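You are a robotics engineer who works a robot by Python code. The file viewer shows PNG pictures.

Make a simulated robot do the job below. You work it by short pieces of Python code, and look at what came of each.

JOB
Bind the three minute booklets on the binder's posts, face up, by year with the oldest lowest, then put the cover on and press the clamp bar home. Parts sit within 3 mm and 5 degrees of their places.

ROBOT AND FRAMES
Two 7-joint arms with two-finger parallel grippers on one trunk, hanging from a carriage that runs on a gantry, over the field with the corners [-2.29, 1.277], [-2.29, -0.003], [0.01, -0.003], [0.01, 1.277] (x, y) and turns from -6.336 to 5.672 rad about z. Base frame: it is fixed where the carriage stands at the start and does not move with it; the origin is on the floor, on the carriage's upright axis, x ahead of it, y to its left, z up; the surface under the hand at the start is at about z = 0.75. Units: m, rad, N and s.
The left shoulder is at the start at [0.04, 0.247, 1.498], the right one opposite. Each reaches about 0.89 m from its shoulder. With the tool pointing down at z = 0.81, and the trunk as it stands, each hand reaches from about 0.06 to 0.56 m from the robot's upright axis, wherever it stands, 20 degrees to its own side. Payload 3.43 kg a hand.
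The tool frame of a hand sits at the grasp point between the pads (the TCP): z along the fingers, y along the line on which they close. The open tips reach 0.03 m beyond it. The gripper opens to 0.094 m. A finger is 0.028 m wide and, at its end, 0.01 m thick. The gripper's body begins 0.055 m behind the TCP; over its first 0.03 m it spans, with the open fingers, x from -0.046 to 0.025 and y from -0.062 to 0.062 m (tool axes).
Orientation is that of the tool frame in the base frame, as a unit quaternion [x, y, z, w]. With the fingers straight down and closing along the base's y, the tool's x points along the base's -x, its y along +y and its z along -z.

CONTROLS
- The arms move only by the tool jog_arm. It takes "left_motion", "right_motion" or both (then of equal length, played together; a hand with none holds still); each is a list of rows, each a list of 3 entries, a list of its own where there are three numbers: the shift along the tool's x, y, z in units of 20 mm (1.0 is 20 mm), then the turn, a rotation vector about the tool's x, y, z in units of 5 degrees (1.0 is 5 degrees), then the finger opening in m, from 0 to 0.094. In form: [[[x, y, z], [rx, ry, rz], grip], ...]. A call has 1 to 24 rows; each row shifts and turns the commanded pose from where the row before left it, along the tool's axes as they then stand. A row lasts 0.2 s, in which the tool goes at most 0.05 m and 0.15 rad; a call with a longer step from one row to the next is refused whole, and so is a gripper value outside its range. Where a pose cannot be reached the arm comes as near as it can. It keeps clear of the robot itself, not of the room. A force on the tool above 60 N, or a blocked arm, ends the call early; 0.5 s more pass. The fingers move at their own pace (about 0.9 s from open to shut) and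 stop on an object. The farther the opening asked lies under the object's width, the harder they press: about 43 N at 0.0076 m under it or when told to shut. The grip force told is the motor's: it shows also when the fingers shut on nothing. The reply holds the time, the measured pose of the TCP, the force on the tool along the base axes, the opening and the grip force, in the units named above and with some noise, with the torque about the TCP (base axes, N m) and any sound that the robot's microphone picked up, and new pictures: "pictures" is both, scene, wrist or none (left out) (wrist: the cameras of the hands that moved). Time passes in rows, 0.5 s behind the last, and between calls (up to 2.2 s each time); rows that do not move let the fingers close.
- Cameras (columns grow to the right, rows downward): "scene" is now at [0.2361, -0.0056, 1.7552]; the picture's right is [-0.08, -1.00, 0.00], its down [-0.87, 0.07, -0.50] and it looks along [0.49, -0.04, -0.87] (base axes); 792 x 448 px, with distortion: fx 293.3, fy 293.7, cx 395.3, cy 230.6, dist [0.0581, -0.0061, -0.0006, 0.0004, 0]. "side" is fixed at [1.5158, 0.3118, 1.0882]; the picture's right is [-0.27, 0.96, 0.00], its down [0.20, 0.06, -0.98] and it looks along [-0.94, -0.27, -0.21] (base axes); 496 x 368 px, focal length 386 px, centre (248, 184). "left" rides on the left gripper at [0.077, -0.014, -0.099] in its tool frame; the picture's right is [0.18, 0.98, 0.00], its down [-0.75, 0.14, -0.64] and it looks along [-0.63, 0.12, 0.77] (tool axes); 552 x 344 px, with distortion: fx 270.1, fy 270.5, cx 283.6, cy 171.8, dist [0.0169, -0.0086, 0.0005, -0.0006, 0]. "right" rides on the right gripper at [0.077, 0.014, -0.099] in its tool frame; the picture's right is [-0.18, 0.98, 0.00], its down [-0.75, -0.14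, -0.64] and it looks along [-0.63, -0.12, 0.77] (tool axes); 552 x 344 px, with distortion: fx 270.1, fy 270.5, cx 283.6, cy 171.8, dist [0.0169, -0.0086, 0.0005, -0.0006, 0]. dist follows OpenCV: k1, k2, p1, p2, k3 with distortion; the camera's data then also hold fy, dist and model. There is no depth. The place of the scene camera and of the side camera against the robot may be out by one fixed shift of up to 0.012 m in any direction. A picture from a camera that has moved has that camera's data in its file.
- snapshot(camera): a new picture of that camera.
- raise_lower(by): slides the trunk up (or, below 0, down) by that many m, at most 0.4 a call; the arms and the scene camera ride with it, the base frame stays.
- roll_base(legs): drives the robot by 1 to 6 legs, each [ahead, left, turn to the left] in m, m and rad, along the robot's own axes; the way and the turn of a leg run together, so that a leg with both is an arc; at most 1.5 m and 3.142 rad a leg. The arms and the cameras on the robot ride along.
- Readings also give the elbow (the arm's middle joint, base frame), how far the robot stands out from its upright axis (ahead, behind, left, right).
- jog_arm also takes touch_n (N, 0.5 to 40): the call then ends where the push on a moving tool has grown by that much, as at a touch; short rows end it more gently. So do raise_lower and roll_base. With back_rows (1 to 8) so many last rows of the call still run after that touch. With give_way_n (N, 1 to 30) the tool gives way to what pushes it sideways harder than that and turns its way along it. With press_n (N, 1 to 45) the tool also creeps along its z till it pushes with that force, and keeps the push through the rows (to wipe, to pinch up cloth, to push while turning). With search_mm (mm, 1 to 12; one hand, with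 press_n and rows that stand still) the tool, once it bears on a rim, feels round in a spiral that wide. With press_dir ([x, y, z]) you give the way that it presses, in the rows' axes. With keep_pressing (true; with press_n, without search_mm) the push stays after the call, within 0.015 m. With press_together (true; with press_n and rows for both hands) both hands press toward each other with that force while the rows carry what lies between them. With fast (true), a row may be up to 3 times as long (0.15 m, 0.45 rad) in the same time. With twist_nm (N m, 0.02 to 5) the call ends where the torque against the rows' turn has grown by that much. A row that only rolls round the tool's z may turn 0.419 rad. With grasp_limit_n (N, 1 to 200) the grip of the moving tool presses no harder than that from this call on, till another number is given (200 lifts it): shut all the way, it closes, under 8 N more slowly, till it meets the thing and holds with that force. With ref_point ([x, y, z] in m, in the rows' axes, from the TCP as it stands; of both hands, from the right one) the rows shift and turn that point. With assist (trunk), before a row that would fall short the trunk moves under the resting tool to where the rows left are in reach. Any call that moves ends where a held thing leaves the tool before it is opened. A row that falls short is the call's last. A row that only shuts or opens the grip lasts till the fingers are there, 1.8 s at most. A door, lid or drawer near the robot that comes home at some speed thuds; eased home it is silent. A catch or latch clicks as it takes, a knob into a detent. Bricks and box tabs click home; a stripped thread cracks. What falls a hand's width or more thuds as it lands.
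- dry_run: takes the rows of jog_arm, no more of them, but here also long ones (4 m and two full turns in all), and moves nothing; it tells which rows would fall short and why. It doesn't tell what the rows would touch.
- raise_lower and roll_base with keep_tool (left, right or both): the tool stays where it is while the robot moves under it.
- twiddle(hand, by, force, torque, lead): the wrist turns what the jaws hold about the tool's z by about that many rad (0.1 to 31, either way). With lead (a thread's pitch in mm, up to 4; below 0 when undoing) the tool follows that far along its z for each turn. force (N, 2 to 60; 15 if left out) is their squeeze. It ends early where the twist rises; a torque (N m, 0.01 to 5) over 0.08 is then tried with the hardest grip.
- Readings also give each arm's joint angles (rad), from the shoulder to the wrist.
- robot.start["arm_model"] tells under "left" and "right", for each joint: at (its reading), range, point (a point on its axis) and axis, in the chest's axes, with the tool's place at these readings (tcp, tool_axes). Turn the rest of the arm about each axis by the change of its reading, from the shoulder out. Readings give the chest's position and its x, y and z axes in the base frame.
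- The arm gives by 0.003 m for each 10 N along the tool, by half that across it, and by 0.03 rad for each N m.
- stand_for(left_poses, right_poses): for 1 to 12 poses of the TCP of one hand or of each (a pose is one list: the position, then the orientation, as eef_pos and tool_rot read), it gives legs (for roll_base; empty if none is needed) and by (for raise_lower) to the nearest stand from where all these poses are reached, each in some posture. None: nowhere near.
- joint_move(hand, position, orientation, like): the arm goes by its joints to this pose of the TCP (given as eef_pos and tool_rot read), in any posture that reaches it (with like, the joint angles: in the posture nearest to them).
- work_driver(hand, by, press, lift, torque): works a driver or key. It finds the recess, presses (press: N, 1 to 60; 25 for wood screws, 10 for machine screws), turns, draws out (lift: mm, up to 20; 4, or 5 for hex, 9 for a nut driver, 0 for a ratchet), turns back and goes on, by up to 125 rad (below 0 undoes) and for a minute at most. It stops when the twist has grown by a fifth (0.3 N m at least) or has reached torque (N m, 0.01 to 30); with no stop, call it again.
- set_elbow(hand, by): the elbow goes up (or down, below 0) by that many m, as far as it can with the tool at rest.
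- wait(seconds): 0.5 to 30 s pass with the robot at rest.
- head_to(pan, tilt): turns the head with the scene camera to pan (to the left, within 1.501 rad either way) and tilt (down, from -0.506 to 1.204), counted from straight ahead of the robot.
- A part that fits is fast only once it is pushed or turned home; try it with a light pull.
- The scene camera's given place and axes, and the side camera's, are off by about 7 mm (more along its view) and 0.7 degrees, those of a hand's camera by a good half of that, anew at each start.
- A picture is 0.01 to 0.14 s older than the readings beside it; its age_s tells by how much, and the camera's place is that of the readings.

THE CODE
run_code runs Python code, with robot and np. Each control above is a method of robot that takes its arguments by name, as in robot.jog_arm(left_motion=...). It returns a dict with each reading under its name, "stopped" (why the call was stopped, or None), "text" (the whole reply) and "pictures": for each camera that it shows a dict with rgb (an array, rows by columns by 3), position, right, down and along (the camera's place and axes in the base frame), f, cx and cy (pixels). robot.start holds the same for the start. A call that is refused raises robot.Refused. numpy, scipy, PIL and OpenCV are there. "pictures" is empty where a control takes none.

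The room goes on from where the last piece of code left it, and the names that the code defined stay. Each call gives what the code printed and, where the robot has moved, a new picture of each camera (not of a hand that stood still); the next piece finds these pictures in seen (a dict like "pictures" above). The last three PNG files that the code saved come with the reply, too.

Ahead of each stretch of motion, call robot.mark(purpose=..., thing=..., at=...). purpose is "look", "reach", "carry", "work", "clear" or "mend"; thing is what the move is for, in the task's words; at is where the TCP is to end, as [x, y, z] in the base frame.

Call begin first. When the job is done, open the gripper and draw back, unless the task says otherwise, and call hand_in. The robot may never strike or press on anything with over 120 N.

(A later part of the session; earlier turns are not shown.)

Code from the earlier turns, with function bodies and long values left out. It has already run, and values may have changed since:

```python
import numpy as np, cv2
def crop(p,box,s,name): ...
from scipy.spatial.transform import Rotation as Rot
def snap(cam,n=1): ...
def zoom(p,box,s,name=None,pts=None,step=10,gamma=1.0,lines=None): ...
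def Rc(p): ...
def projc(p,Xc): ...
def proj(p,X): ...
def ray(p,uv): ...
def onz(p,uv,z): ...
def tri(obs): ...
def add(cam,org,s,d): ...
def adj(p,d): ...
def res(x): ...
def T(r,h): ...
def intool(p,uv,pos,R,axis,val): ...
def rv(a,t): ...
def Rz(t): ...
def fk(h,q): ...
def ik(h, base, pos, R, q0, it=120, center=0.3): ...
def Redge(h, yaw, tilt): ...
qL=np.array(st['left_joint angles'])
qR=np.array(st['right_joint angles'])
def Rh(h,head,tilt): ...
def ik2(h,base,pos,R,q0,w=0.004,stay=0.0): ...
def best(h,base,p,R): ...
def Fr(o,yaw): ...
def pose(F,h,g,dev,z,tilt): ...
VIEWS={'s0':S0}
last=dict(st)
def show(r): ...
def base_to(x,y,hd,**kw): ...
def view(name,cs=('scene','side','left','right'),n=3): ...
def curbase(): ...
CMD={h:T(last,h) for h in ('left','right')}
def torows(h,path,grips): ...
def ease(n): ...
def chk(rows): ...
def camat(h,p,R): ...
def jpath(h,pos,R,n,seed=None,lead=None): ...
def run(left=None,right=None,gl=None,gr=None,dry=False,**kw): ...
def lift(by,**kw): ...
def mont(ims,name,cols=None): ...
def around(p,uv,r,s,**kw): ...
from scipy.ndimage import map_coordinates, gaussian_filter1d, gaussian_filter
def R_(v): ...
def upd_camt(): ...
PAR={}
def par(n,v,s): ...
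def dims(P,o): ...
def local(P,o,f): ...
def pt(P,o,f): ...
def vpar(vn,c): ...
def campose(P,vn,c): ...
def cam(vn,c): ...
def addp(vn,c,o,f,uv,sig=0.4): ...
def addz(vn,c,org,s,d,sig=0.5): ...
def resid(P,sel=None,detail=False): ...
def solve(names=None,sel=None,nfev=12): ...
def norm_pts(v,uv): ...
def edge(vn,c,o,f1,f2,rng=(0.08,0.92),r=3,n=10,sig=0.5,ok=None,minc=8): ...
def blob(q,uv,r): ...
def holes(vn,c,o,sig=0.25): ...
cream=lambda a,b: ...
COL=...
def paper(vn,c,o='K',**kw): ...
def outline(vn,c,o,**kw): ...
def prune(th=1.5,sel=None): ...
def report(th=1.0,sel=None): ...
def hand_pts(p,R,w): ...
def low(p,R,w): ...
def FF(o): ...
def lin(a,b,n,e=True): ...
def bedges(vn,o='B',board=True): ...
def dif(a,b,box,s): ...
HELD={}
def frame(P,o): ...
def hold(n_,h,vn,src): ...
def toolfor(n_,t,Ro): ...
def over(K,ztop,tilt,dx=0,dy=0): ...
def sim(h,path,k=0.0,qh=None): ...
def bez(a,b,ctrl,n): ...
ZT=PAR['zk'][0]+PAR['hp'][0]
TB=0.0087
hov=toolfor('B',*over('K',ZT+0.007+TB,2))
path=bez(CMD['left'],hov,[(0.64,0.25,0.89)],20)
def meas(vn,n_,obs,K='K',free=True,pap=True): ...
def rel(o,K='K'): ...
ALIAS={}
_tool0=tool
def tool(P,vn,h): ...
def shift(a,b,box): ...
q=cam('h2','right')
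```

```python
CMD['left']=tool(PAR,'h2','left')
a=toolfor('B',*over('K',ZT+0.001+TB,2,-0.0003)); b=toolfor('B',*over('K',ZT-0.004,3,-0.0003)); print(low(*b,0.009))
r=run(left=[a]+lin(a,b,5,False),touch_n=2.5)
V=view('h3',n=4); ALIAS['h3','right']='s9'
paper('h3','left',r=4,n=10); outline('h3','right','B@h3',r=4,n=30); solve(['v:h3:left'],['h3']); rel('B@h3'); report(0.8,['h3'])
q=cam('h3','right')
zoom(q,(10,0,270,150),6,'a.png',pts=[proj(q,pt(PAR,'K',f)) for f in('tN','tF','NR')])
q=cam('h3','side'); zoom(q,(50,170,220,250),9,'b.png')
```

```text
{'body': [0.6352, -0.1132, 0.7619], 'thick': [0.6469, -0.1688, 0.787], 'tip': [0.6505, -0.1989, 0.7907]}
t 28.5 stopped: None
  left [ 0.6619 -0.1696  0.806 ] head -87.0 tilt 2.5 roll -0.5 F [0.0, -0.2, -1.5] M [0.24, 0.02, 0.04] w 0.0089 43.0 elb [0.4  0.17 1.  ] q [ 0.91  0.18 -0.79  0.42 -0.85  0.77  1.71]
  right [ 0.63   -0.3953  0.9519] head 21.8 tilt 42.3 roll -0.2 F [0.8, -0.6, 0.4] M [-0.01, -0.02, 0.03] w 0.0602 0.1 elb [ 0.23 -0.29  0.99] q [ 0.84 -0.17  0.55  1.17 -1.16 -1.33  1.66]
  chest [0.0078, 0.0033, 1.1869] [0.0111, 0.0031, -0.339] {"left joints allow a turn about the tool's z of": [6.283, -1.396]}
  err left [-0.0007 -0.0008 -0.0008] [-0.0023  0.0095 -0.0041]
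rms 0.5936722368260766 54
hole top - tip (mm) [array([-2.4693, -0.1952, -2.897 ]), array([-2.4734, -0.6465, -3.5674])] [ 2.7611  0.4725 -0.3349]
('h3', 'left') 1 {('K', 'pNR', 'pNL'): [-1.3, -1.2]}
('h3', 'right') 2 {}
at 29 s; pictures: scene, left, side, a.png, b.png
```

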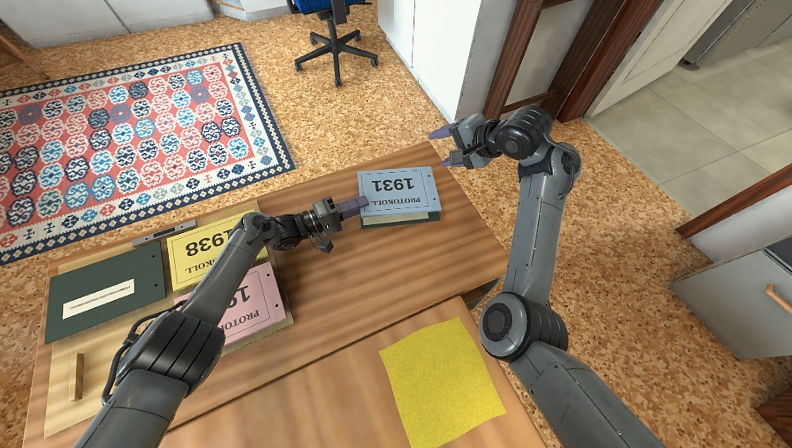

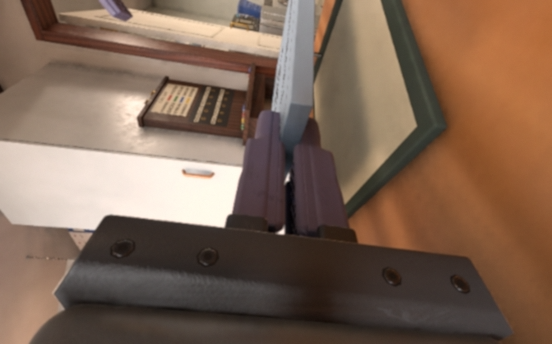

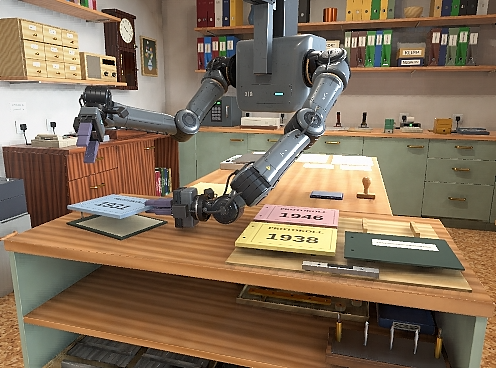

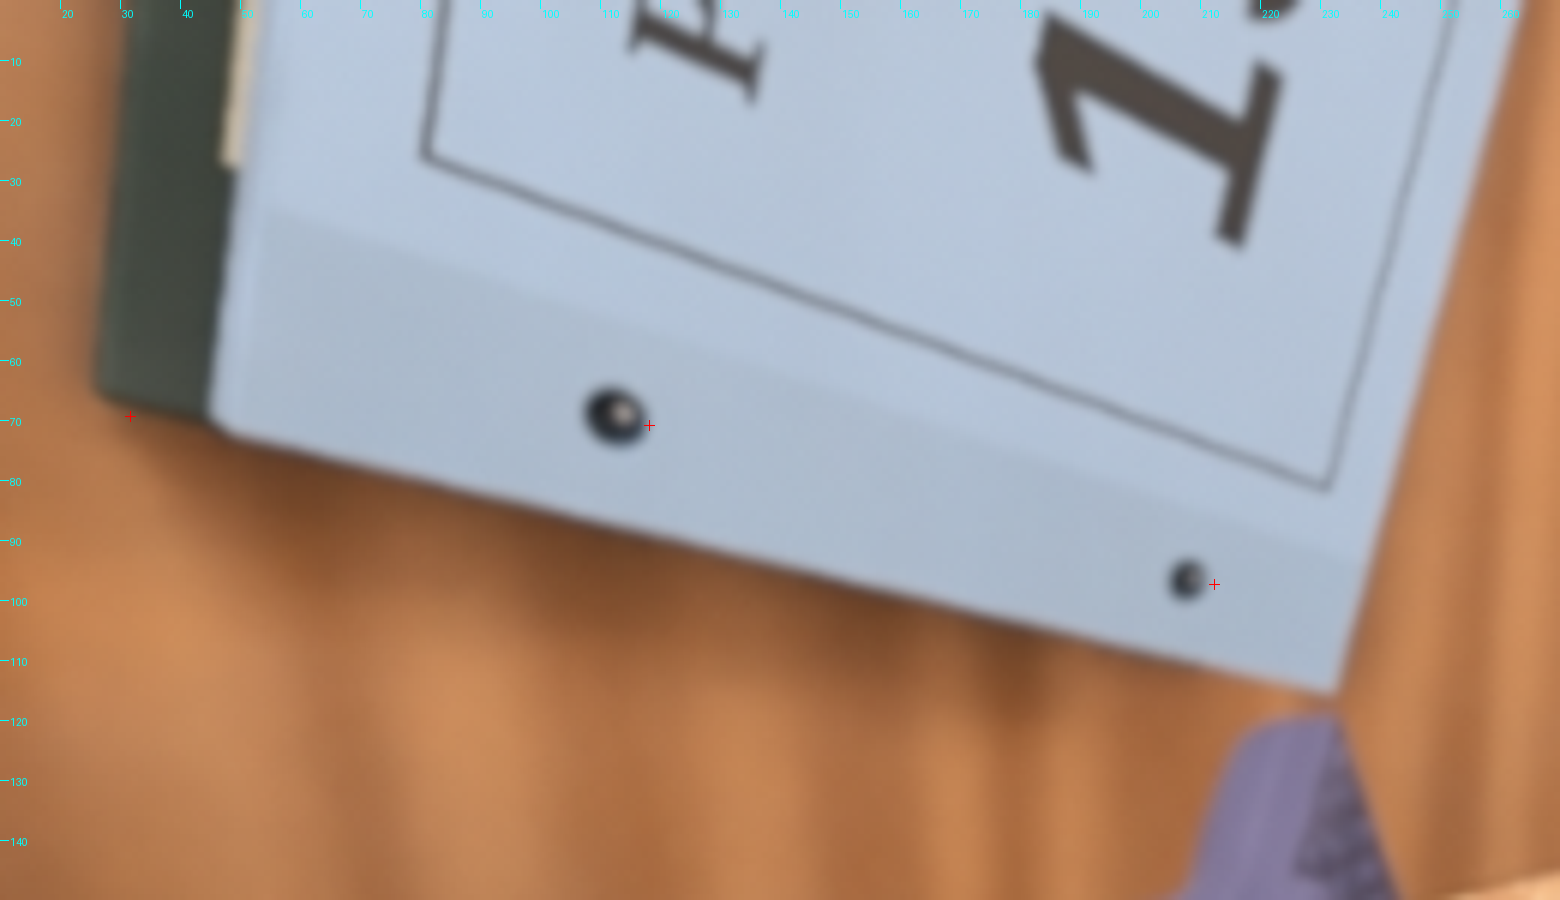

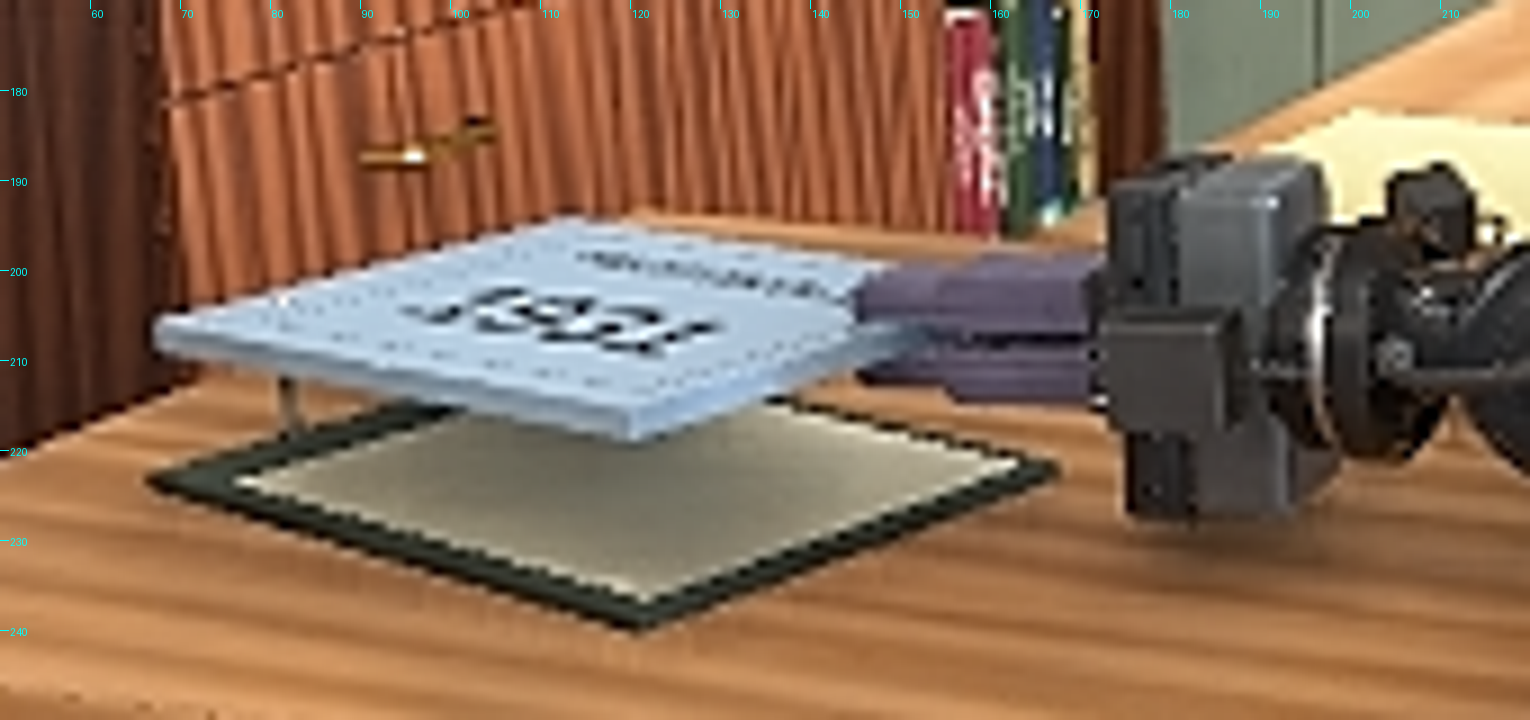

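```python
# keep the commanded offset; go on from the commanded pose
c=toolfor('B',*over('K',0.7775,6.5,-0.0003)); print(c[0],low(*c,0.009))
r=run(left=lin(CMD['left'],c,4),touch_n=3)
V=view('h4',n=4); ALIAS['h4','right']='s9'
outline('h4','right','B@h4',r=4,n=30); solve(['v:h4:left'],['h4']); rel('B@h4'); p,R=tool(PAR,'h4','left'); print(low(p,R,0.009),low(p,R,0.042))
q=cam('h4','right'); zoom(q,(10,0,270,150),5,'a.png',pts=[proj(q,pt(PAR,'K',f)) for f in('tN','tF','NR')])
q=cam('h4','side'); zoom(q,(50,170,300,260),6,'b.png')
```

```text
[ 0.6623 -0.1696  0.7972] {'body': [0.6357, -0.1114, 0.7552], 'thick': [0.647, -0.1684, 0.7772], 'tip': [0.6506, -0.1986, 0.7792]}
t 29.8 stopped: None
  left [ 0.6612 -0.1711  0.7977] head -87.0 tilt 5.6 roll -1.9 F [0.0, -0.2, -1.7] M [0.21, -0.04, 0.02] w 0.0089 43.9 elb [0.4  0.17 0.99] q [ 0.9   0.18 -0.78  0.43 -0.85  0.7   1.69]
  right [ 0.63   -0.3952  0.9519] head 21.8 tilt 42.3 roll -0.2 F [0.1, 0.1, 0.3] M [-0.01, 0.01, 0.0] w 0.0602 0.1 elb [ 0.23 -0.29  0.99] q [ 0.84 -0.17  0.55  1.17 -1.16 -1.33  1.66]
  chest [0.0078, 0.0034, 1.1869] [0.0111, 0.0031, -0.339] {"left joints allow a turn about the tool's z of": [6.283, -1.396]}
  err left [-0.0011 -0.0015  0.0005] [-0.005   0.0044 -0.0055]
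rms 0.35257262147539975 52
hole top - tip (mm) [array([ -2.8685,  -0.9929, -24.5493]), array([ -2.8697,  -1.3614, -24.7782])] [ 6.1511  0.1497 -0.2726]
{'body': [0.634, -0.1119, 0.7554], 'thick': [0.6452, -0.1689, 0.7777], 'tip': [0.6486, -0.1991, 0.7798]} {'body': [0.634, -0.1119, 0.7554], 'thick': [0.6456, -0.1672, 0.7612], 'tip': [0.6491, -0.1974, 0.7633]}
at 30 s; pictures: scene, left, side, a.png, b.png
```

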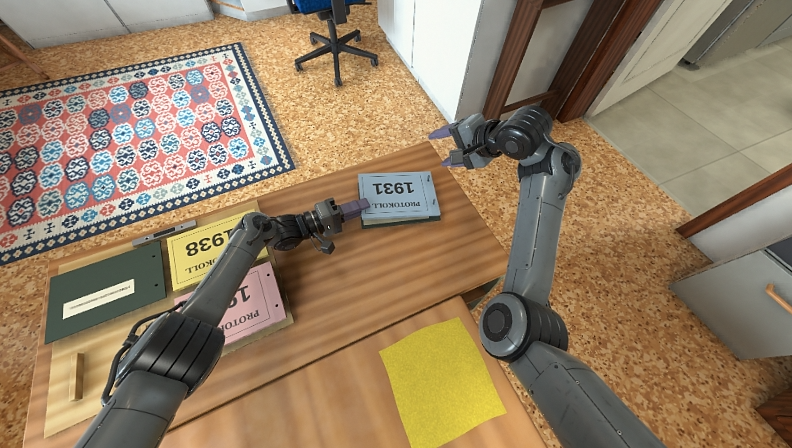

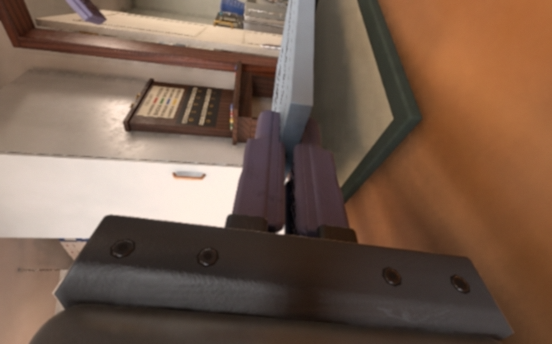

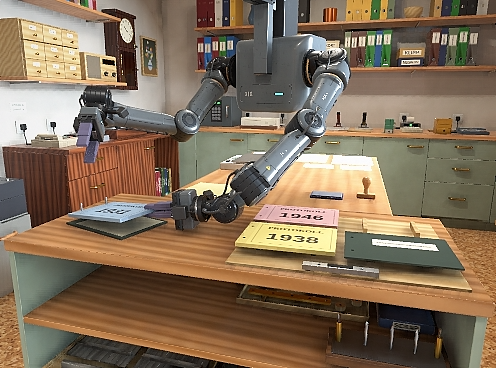

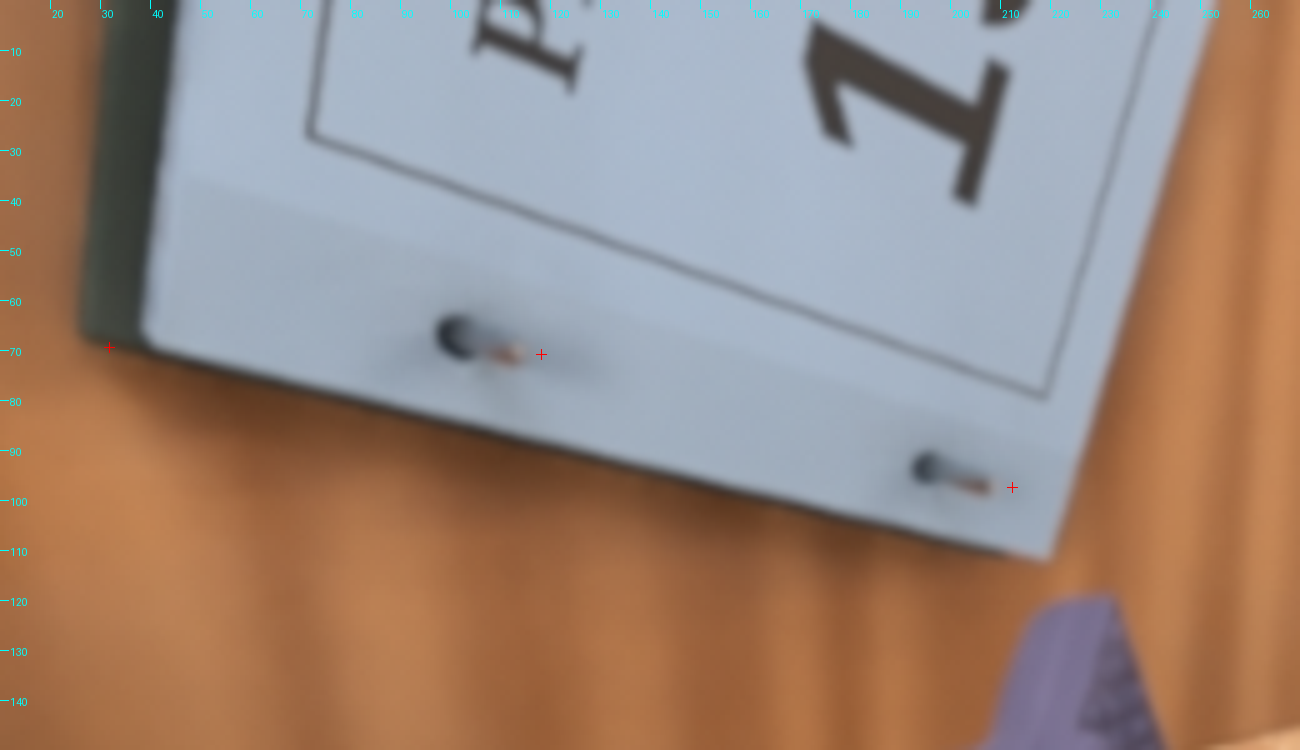

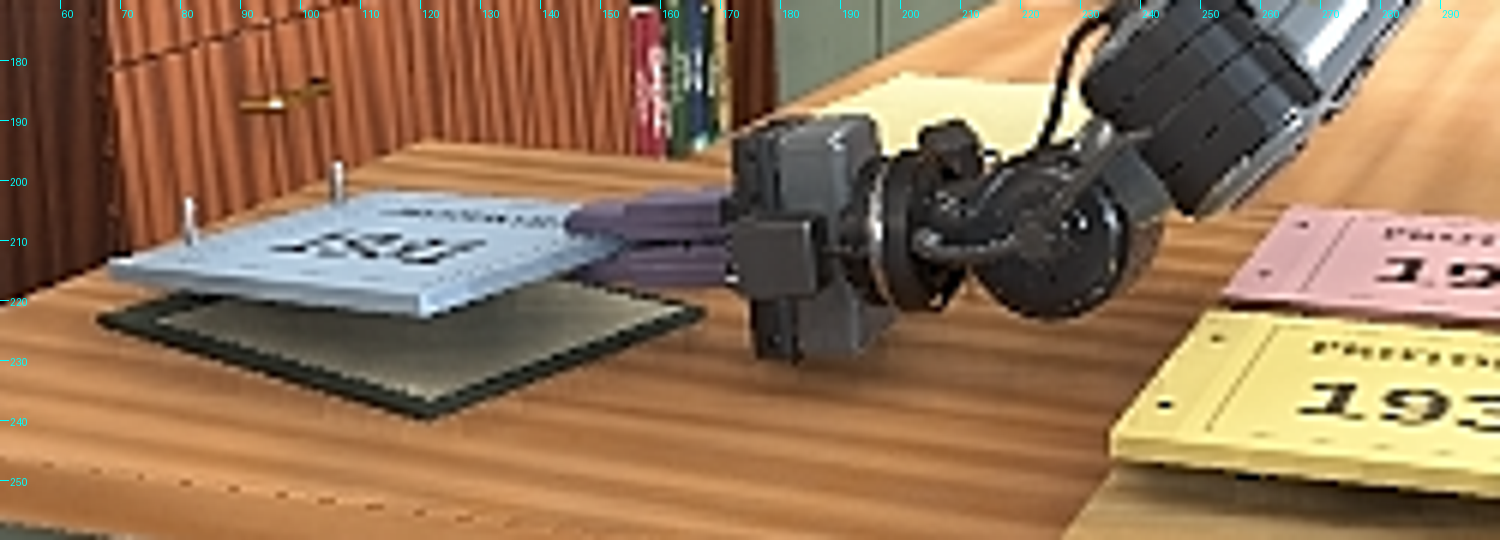

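```python
def about(pose_,piv,axis,deg,shift=(0,0,0)):
    Q=rv(axis,np.radians(deg)); return piv+Q@(pose_[0]-piv)+np.array(shift),Q@pose_[1]
tK,RK=frame(PAR,'K'); c=CMD['left']
piv=c[0]+c[1]@[0,0.021+0.010,0.03]
m=about(c,piv,RK[:,0],5,0.012*RK[:,1]+[0,0,-0.001]); e=about(c,piv,RK[:,0],9,0.05*RK[:,1]+[0,0,-0.004])
print(low(*m,0.042),low(*e,0.042))
robot.mark(purpose='clear',thing='the 1931 minute booklet',at=e[0].tolist())
path=[c,c]+lin(c,m,2,False)+lin(m,e,4,False)
r=run(left=path,gl=[0.042]*8)
V=view('h5',n=4); ALIAS['h5','right']='s9'
q=cam('h5','right'); zoom(q,(10,0,270,150),5,'a.png',pts=[proj(q,pt(PAR,'K',f)) for f in('tN','tF','NR')])
q=cam('h5','side'); zoom(q,(50,170,300,260),6,'b.png')
```

```text
{'body': [0.6392, -0.0995, 0.7606], 'thick': [0.651, -0.1551, 0.7618], 'tip': [0.6545, -0.1853, 0.7614]} {'body': [0.6499, -0.0631, 0.7627], 'thick': [0.6616, -0.1186, 0.7605], 'tip': [0.6652, -0.1488, 0.758]}
t 32.3 stopped: None
  left [ 0.6725 -0.1276  0.7964] head -86.4 tilt 14.2 roll -4.9 F [0.2, -0.4, 0.4] M [-0.03, -0.03, -0.01] w 0.0416 0.1 elb [0.4  0.21 0.98] q [ 0.84  0.3  -0.68  0.64 -0.94  0.46  1.66]
  right [ 0.6301 -0.3953  0.952 ] head 21.8 tilt 42.3 roll -0.2 F [-0.7, -0.4, -0.4] M [0.01, -0.02, 0.0] w 0.0602 0.1 elb [ 0.23 -0.29  0.99] q [ 0.84 -0.17  0.55  1.17 -1.16 -1.33  1.66]
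  chest [0.0079, 0.0033, 1.1869] [0.0111, 0.0031, -0.339] {"left joints allow a turn about the tool's z of": [6.283, -1.745]}
  err left [-0.0023 -0.0006 -0.0002] [-0.0038  0.005  -0.0046]
at 32 s; pictures: scene, left, side, a.png, b.png
```

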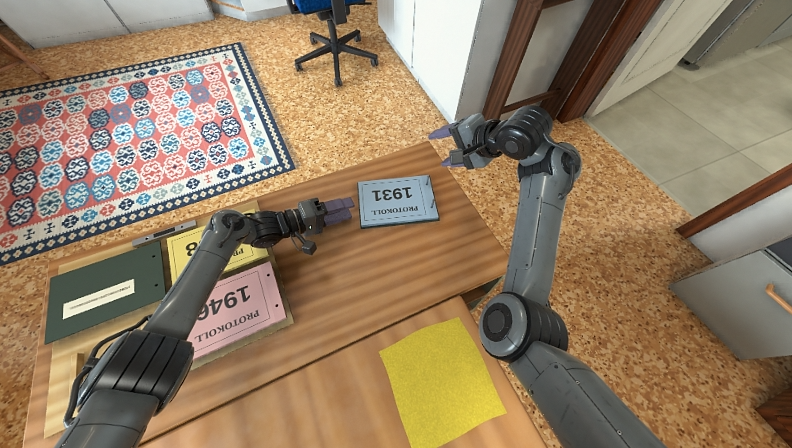

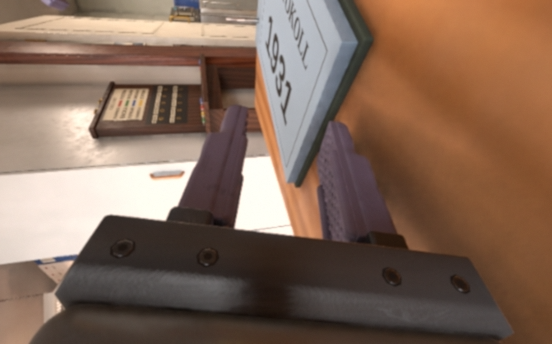

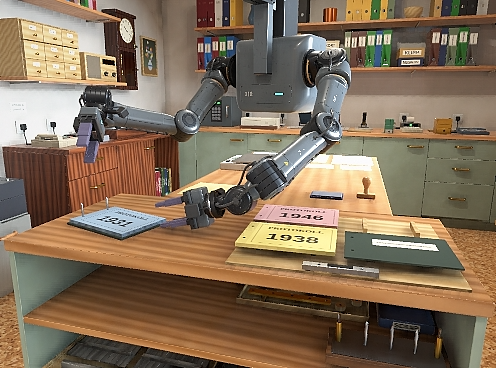

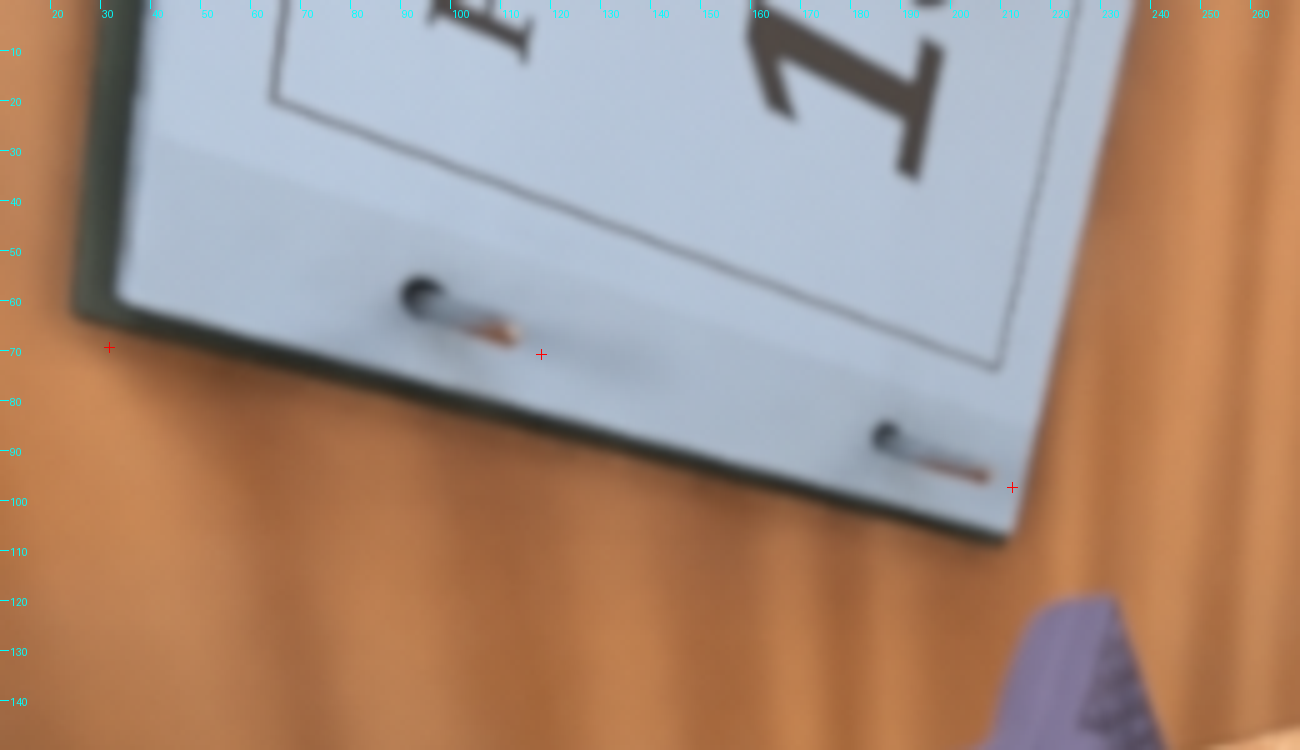

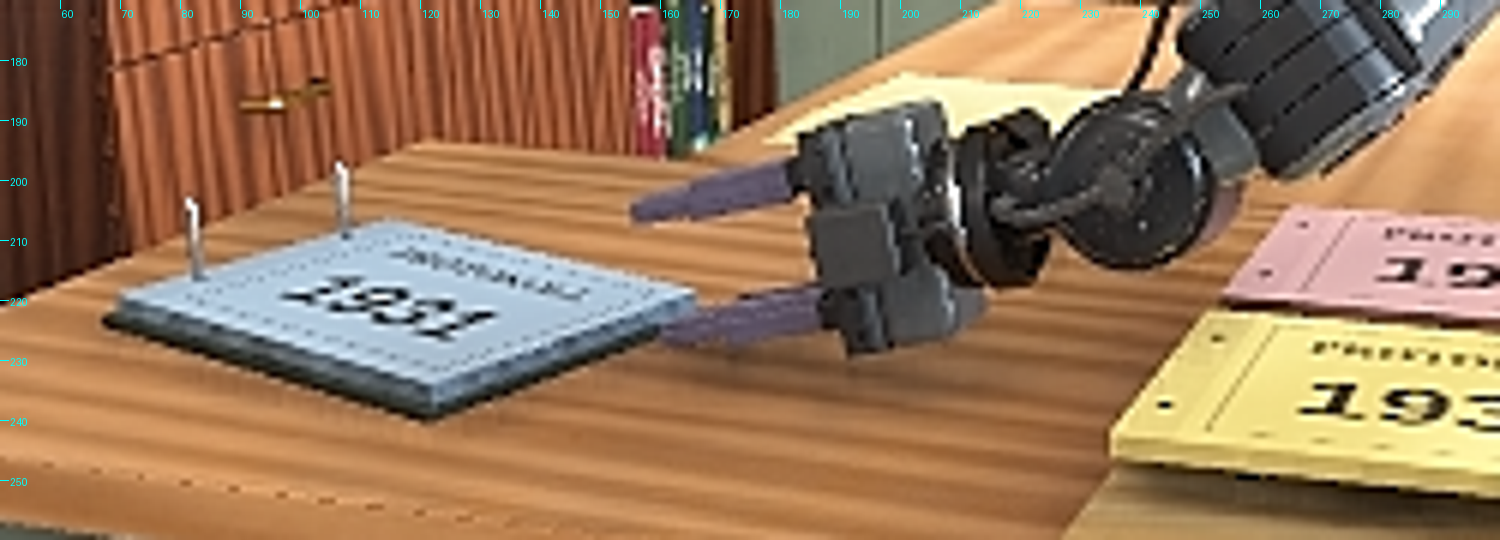

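```python
def clone(new,old,d=None):
    v=PAR[old].copy()
    if d is not None: v[:len(d)]+=d
    par(new,v,0.02)
for o in 'YPC': clone(o+'1',o,[0.001,-0.0015])
clone('K1','K',[-0.003,0.003])
for vn in('h1','h5'):
    holes(vn,'scene','C1'); outline(vn,'scene','C1',r=2,n=8); holes(vn,'scene','P1'); outline(vn,'scene','P1',r=2,n=8)
for vn in('s5','s6'):
    for o in('Y1','P1','C1'): holes(vn,'scene',o); outline(vn,'scene',o,r=2,n=8)
par('B1',np.r_[PAR['K1'][:2],PAR['zk'][0]+TB,0,0,PAR['K1'][2]],0.01)
addz('h5','right',(10,0),5,{'K1.tN':(521,338),'K1.tF':(997,475)},0.7)
for it in range(2):
    outline('h5','right','K1',r=3 if it else 5,n=20); outline('h5','right','B1',r=3 if it else 5,n=20); outline('h5','scene','B1',r=2,n=8); outline('h5','left','B1',r=3,n=20)
    for a,b in(('NLb','NRb'),('NLb','FLb')): edge('h5','left','B1',a,b,rng=(0.02,0.4),r=4,ok=lambda i,e:COL['B'](i+30))
    SD=solve(['Y1','P1','C1','K1','B1','v:s5:scene','v:s6:scene','v:h5:scene','v:h5:left'],['s5','s6','h1','h5'])
for n_ in('Y1','P1','C1','K1','B1','Y','P','C','K'): print(n_,PAR[n_],SD.get(n_))
report(1.2,['h5'])
for dev in(12,18):
    for hd in(18,24):
        for o in('Y1','P1','K1'):
            q,e,mg,pts=best('right',(0.008,0.003,1.187,np.radians(hd)),*pose(FF(o),'right',(-0.006,-0.023),dev,0.797,6)); print(dev,hd,o,q.round(2),round(e,4),round(mg,2),pts[3].round(2),pts[4].round(2))
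for y,hd in((0.2,-22),(0.27,-22),(0.35,-22)):
    print(y,hd,best('left',(0.008,y,1.187,np.radians(hd)),*pose(FF('C1'),'left',(-0.055,0.25),20,0.785,1))[:3])
```

```text
rms 0.2625058351722158 339
rms 0.2714266886756117 348
Y1 [0.708  0.0895 0.0261] [0.0005 0.0004 0.0038]
P1 [0.5397 0.0854 0.0241] [0.0003 0.0003 0.0026]
C1 [0.7021 0.3214 0.0226] [0.0003 0.0002 0.0023]
K1 [ 0.6407 -0.3757 -0.2948] [0.0004 0.0003 0.0055]
B1 [ 0.6408 -0.3752  0.762   0.0129  0.0011 -0.2945] [0.0005 0.0002 0.0008 0.0034 0.0046 0.0021]
Y [0.7075 0.0901 0.0266] None
P [0.5396 0.0863 0.026 ] None
C [0.7021 0.3219 0.0229] None
K [ 0.643  -0.3782 -0.2852] None
('h5', 'left') 3 {}
('h5', 'right') 5 {}
('h5', 'scene') 10 {}
12 18 Y1 [ 0.82  0.39 -0.76  0.61 -0.78  0.72  1.85] 0.0 0.58 [ 0.39 -0.24  0.98] [ 0.64 -0.17  0.87]
12 18 P1 [ 0.14  0.46 -0.3   1.52 -0.79  0.27  1.86] 0.0 0.67 [ 0.23 -0.33  0.89] [ 0.48 -0.19  0.84]
12 18 K1 [ 0.22  1.05 -0.39  0.76 -0.82  1.2   1.85] 0.0 0.65 [ 0.28 -0.47  1.02] [ 0.51 -0.57  0.89]
12 24 Y1 [ 0.64  0.51 -0.53  0.82 -0.82  0.61  1.83] 0.0 0.65 [ 0.39 -0.26  0.96] [ 0.65 -0.18  0.87]
12 24 P1 [-0.    0.48 -0.15  1.6  -0.79  0.27  1.87] 0.0 0.68 [ 0.23 -0.33  0.88] [ 0.48 -0.19  0.84]
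12 24 K1 [-0.11  1.07 -0.05  0.82 -0.83  1.2   1.84] 0.0 0.64 [ 0.28 -0.47  1.02] [ 0.51 -0.57  0.89]
18 18 Y1 [ 0.67  0.37 -0.49  0.77 -0.81  0.49  1.78] 0.0 0.66 [ 0.37 -0.25  0.95] [ 0.62 -0.17  0.86]
18 18 P1 [ 0.05  0.38 -0.21  1.58 -0.76  0.17  1.83] 0.0 0.71 [ 0.2  -0.32  0.87] [ 0.46 -0.19  0.84]
18 18 K1 [ 0.01  0.98 -0.04  0.9  -0.83  1.01  1.87] 0.0 0.63 [ 0.24 -0.48  1.  ] [ 0.48 -0.57  0.88]
18 24 Y1 [ 0.51  0.46 -0.31  0.95 -0.81  0.43  1.81] 0.0 0.66 [ 0.36 -0.26  0.93] [ 0.62 -0.18  0.86]
18 24 P1 [-0.07  0.39 -0.07  1.66 -0.76  0.17  1.84] 0.0 0.71 [ 0.2  -0.32  0.87] [ 0.46 -0.19  0.84]
18 24 K1 [-0.26  0.97  0.25  0.95 -0.85  1.02  1.86] 0.0 0.62 [ 0.24 -0.47  1.  ] [ 0.49 -0.57  0.88]
0.2 -22 (array([ 0.3363,  1.032 , -0.6855,  0.5978, -0.5412,  1.485 ,  2.0215]), np.float64(3.338055863452431e-05), np.float64(0.5221506308325399))
0.27 -22 (array([ 0.1951,  0.9759, -0.3617,  0.8276, -0.8095,  1.2021,  1.8189]), np.float64(3.351652473277561e-06), np.float64(0.6565701345288036))
0.35 -22 (array([ 0.0912,  0.8515, -0.1487,  1.0539, -0.8115,  0.9318,  1.845 ]), np.float64(1.3640971420655097e-06), np.float64(0.6546143157777004))
at 32 s; pictures: none, as the robot has not moved
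```

```python
def reframe(ps,bfrom,bto):
    Q=Rz(bto[3]-bfrom[3]); return np.array(bto[:3])+Q@(ps[0]-np.array(bfrom[:3])),Q@ps[1]
b0=curbase(); bR=(b0[0],b0[1],b0[2],np.radians(20)); bC=(0.008,0.32,b0[2],np.radians(-23))
DEV=14; gR=(-0.007,-0.023)
def Rgrip(o,back,z,tilt):
    F=FF(o); p,R=pose(F,'right',gR,DEV,z,0); return p-back*R[:,2],rv(F[1][:,0],-np.radians(tilt))@R
CMD['left']=tool(PAR,'h5','left'); CMD['right']=tool(PAR,'s9','right')
tl=reframe(pose(FF('C1'),'left',(-0.06,0.26),20,0.90,1.5),bC,b0); tr=reframe(Rgrip('Y1',0.055,0.885,7),bR,b0); print(tl[0],tr[0])
PL=bez(CMD['left'],tl,[(0.67,-0.10,0.93),(0.66,0.15,0.91)],18); PR=lin(CMD['right'],tr,18)
print(sim('left',PL,0.05,qL)[::3].round(2)); print(sim('right',PR,0.05,qR)[::3].round(2)); print([low(*p,0.03)['body'] for p in PL[:8]])
if run(PL,PR,0.028,0.054,dry=True):
    robot.mark(purpose='reach',thing='the 1938 minute booklet',at=Rgrip('Y1',0,0.797,7)[0].tolist())
    r=run(PL,PR,[0.042]*3+[0.028]*15,0.054)
```

```text
[0.6183 0.3028 0.9   ] [ 0.541  -0.4218  0.885 ]
[[ 0.39  0.23  0.98  0.65  0.12  0.9   0.79  0.32 -0.58  0.73 -0.97  0.38  1.67]
 [ 0.37  0.26  0.95  0.63  0.16  0.92  0.64  0.36 -0.31  1.01 -1.06  0.2   1.73]
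 [ 0.33  0.29  0.93  0.61  0.23  0.94  0.48  0.41 -0.05  1.25 -1.15  0.13  1.81]
 [ 0.3   0.34  0.92  0.58  0.33  0.95  0.32  0.49  0.2   1.37 -1.26  0.19  1.86]
 [ 0.27  0.38  0.92  0.55  0.43  0.95  0.19  0.57  0.41  1.35 -1.37  0.3   1.83]
 [ 0.25  0.41  0.93  0.52  0.5   0.94  0.11  0.64  0.56  1.26 -1.46  0.4   1.76]]
[[ 0.23 -0.28  0.98  0.44 -0.48  1.03  0.83 -0.2   0.6   1.2  -1.15 -1.35  1.6 ]
 [ 0.23 -0.26  0.98  0.42 -0.48  1.    0.84 -0.28  0.81  1.23 -1.2  -1.38  1.44]
 [ 0.25 -0.25  1.    0.4  -0.49  0.96  0.91 -0.34  1.11  1.2  -1.34 -1.43  1.31]
 [ 0.25 -0.27  1.01  0.39 -0.5   0.92  1.01 -0.3   1.45  1.08 -1.61 -1.51  1.3 ]
 [ 0.24 -0.31  1.    0.38 -0.53  0.88  0.98 -0.18  1.5   0.9  -1.82 -1.42  1.39]
 [ 0.22 -0.33  0.98  0.36 -0.55  0.85  0.9  -0.09  1.4   0.79 -1.82 -1.21  1.37]]
[[0.6466, -0.0607, 0.7748], [0.6451, -0.0554, 0.7885], [0.6433, -0.0467, 0.8029], [0.6412, -0.0338, 0.8169], [0.6386, -0.0165, 0.8298], [0.6356, 0.0054, 0.841], [0.632, 0.0316, 0.8501], [0.628, 0.0615, 0.8569]]
max step 0.03700652073781449 0.031174594641757692
max step 0.007895812258769373 0.04745024251275132
every row is in reach
t 36.3 stopped: None
  left [0.6188 0.2997 0.9022] head -64.9 tilt 1.7 roll -0.1 F [0.2, 0.6, -1.0] M [0.02, 0.01, 0.01] w 0.0276 0.1 elb [0.21 0.48 0.98] q [-0.17  0.89  0.35  1.39 -0.97  0.77  2.02]
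  right [ 0.5399 -0.4225  0.8864] head 38.0 tilt 6.6 roll -1.6 F [-0.7, -0.9, 1.2] M [0.03, -0.05, 0.06] w 0.0542 0.1 elb [ 0.13 -0.39  0.93] q [ 0.59  0.2   0.44  0.98 -1.48 -0.2   1.55]
  chest [0.0077, 0.0039, 1.1856] [0.0111, 0.0031, -0.339] {"left joints allow a turn about the tool's z of": [5.934, -1.222], "right joints allow a turn about the tool's z of": [1.396, -6.283]}
  err left [ 0.0005 -0.0031  0.0022] [ 0.0043 -0.0005  0.0022]
  err right [-0.0011 -0.0007  0.0014] [ 0.0033 -0.0014 -0.0007]
at 36 s; pictures: scene, right, left, side
```

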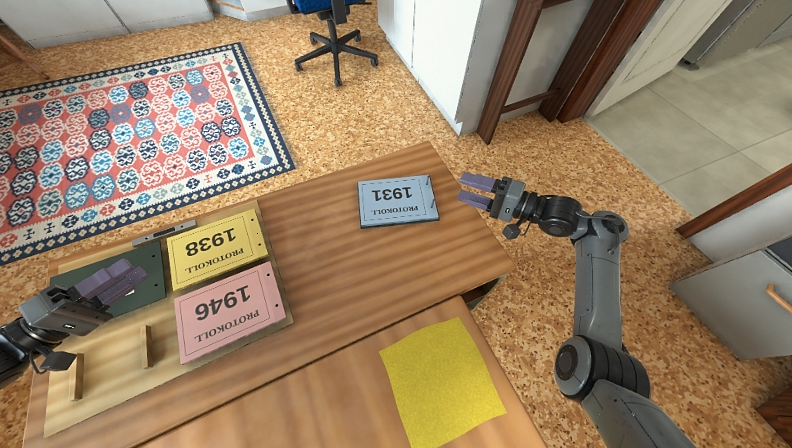

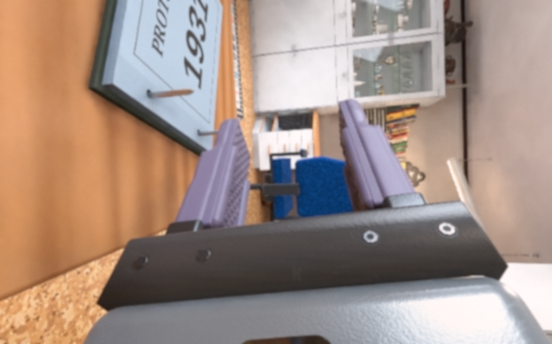

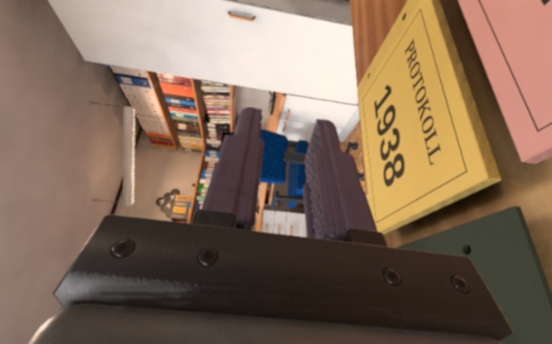

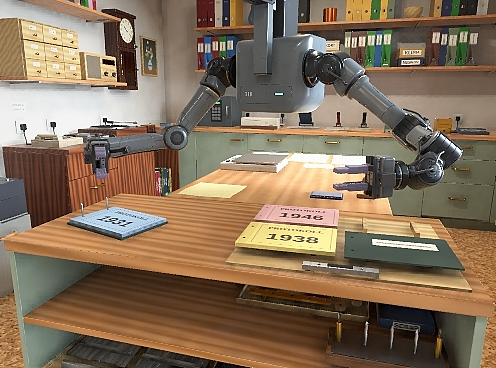

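```python
V=view('y0',n=6)
r=base_to(*last['chest position'][:2],20)
V=view('y1',n=6)
for h in CMD: CMD[h]=tool(PAR,'y1',h)
q=cam('y0','right'); zoom(q,(80,30,250,170),8,'a.png',pts=[proj(q,pt(PAR,'K1',f)) for f in('tN','tF','NR','NRb')]+[proj(q,pt(PAR,'B1',f)) for f in('hN','hF','NR','NRb')])
q=cam('y1','right'); zoom(q,(0,0,260,200),5,'b.png',pts=[proj(q,pt(PAR,o,f)) for o in('Y1','P1') for f in('hN','hF','NR','NRb','FR','FRb')])
```

```text
t 38.6 stopped: None
  left [0.2978 0.6201 0.9017] head -25.8 tilt 1.8 roll -0.2 F [-0.1, 0.4, 0.5] M [-0.01, 0.04, 0.02] w 0.0276 0.1 elb [-0.13  0.5   0.98] q [-0.17  0.9   0.35  1.39 -0.97  0.77  2.02]
  right [0.6904 0.0069 0.886 ] head 77.1 tilt 6.6 roll -1.6 F [0.1, 0.0, -0.2] M [-0.02, 0.03, 0.05] w 0.0542 0.1 elb [ 0.35 -0.22  0.93] q [ 0.59  0.2   0.44  0.98 -1.47 -0.21  1.55]
  chest [0.008, 0.0035, 1.1856] [0.0077, 0.0022, 0.345] {}
at 39 s; pictures: scene, right, left, side, a.png, b.png
```

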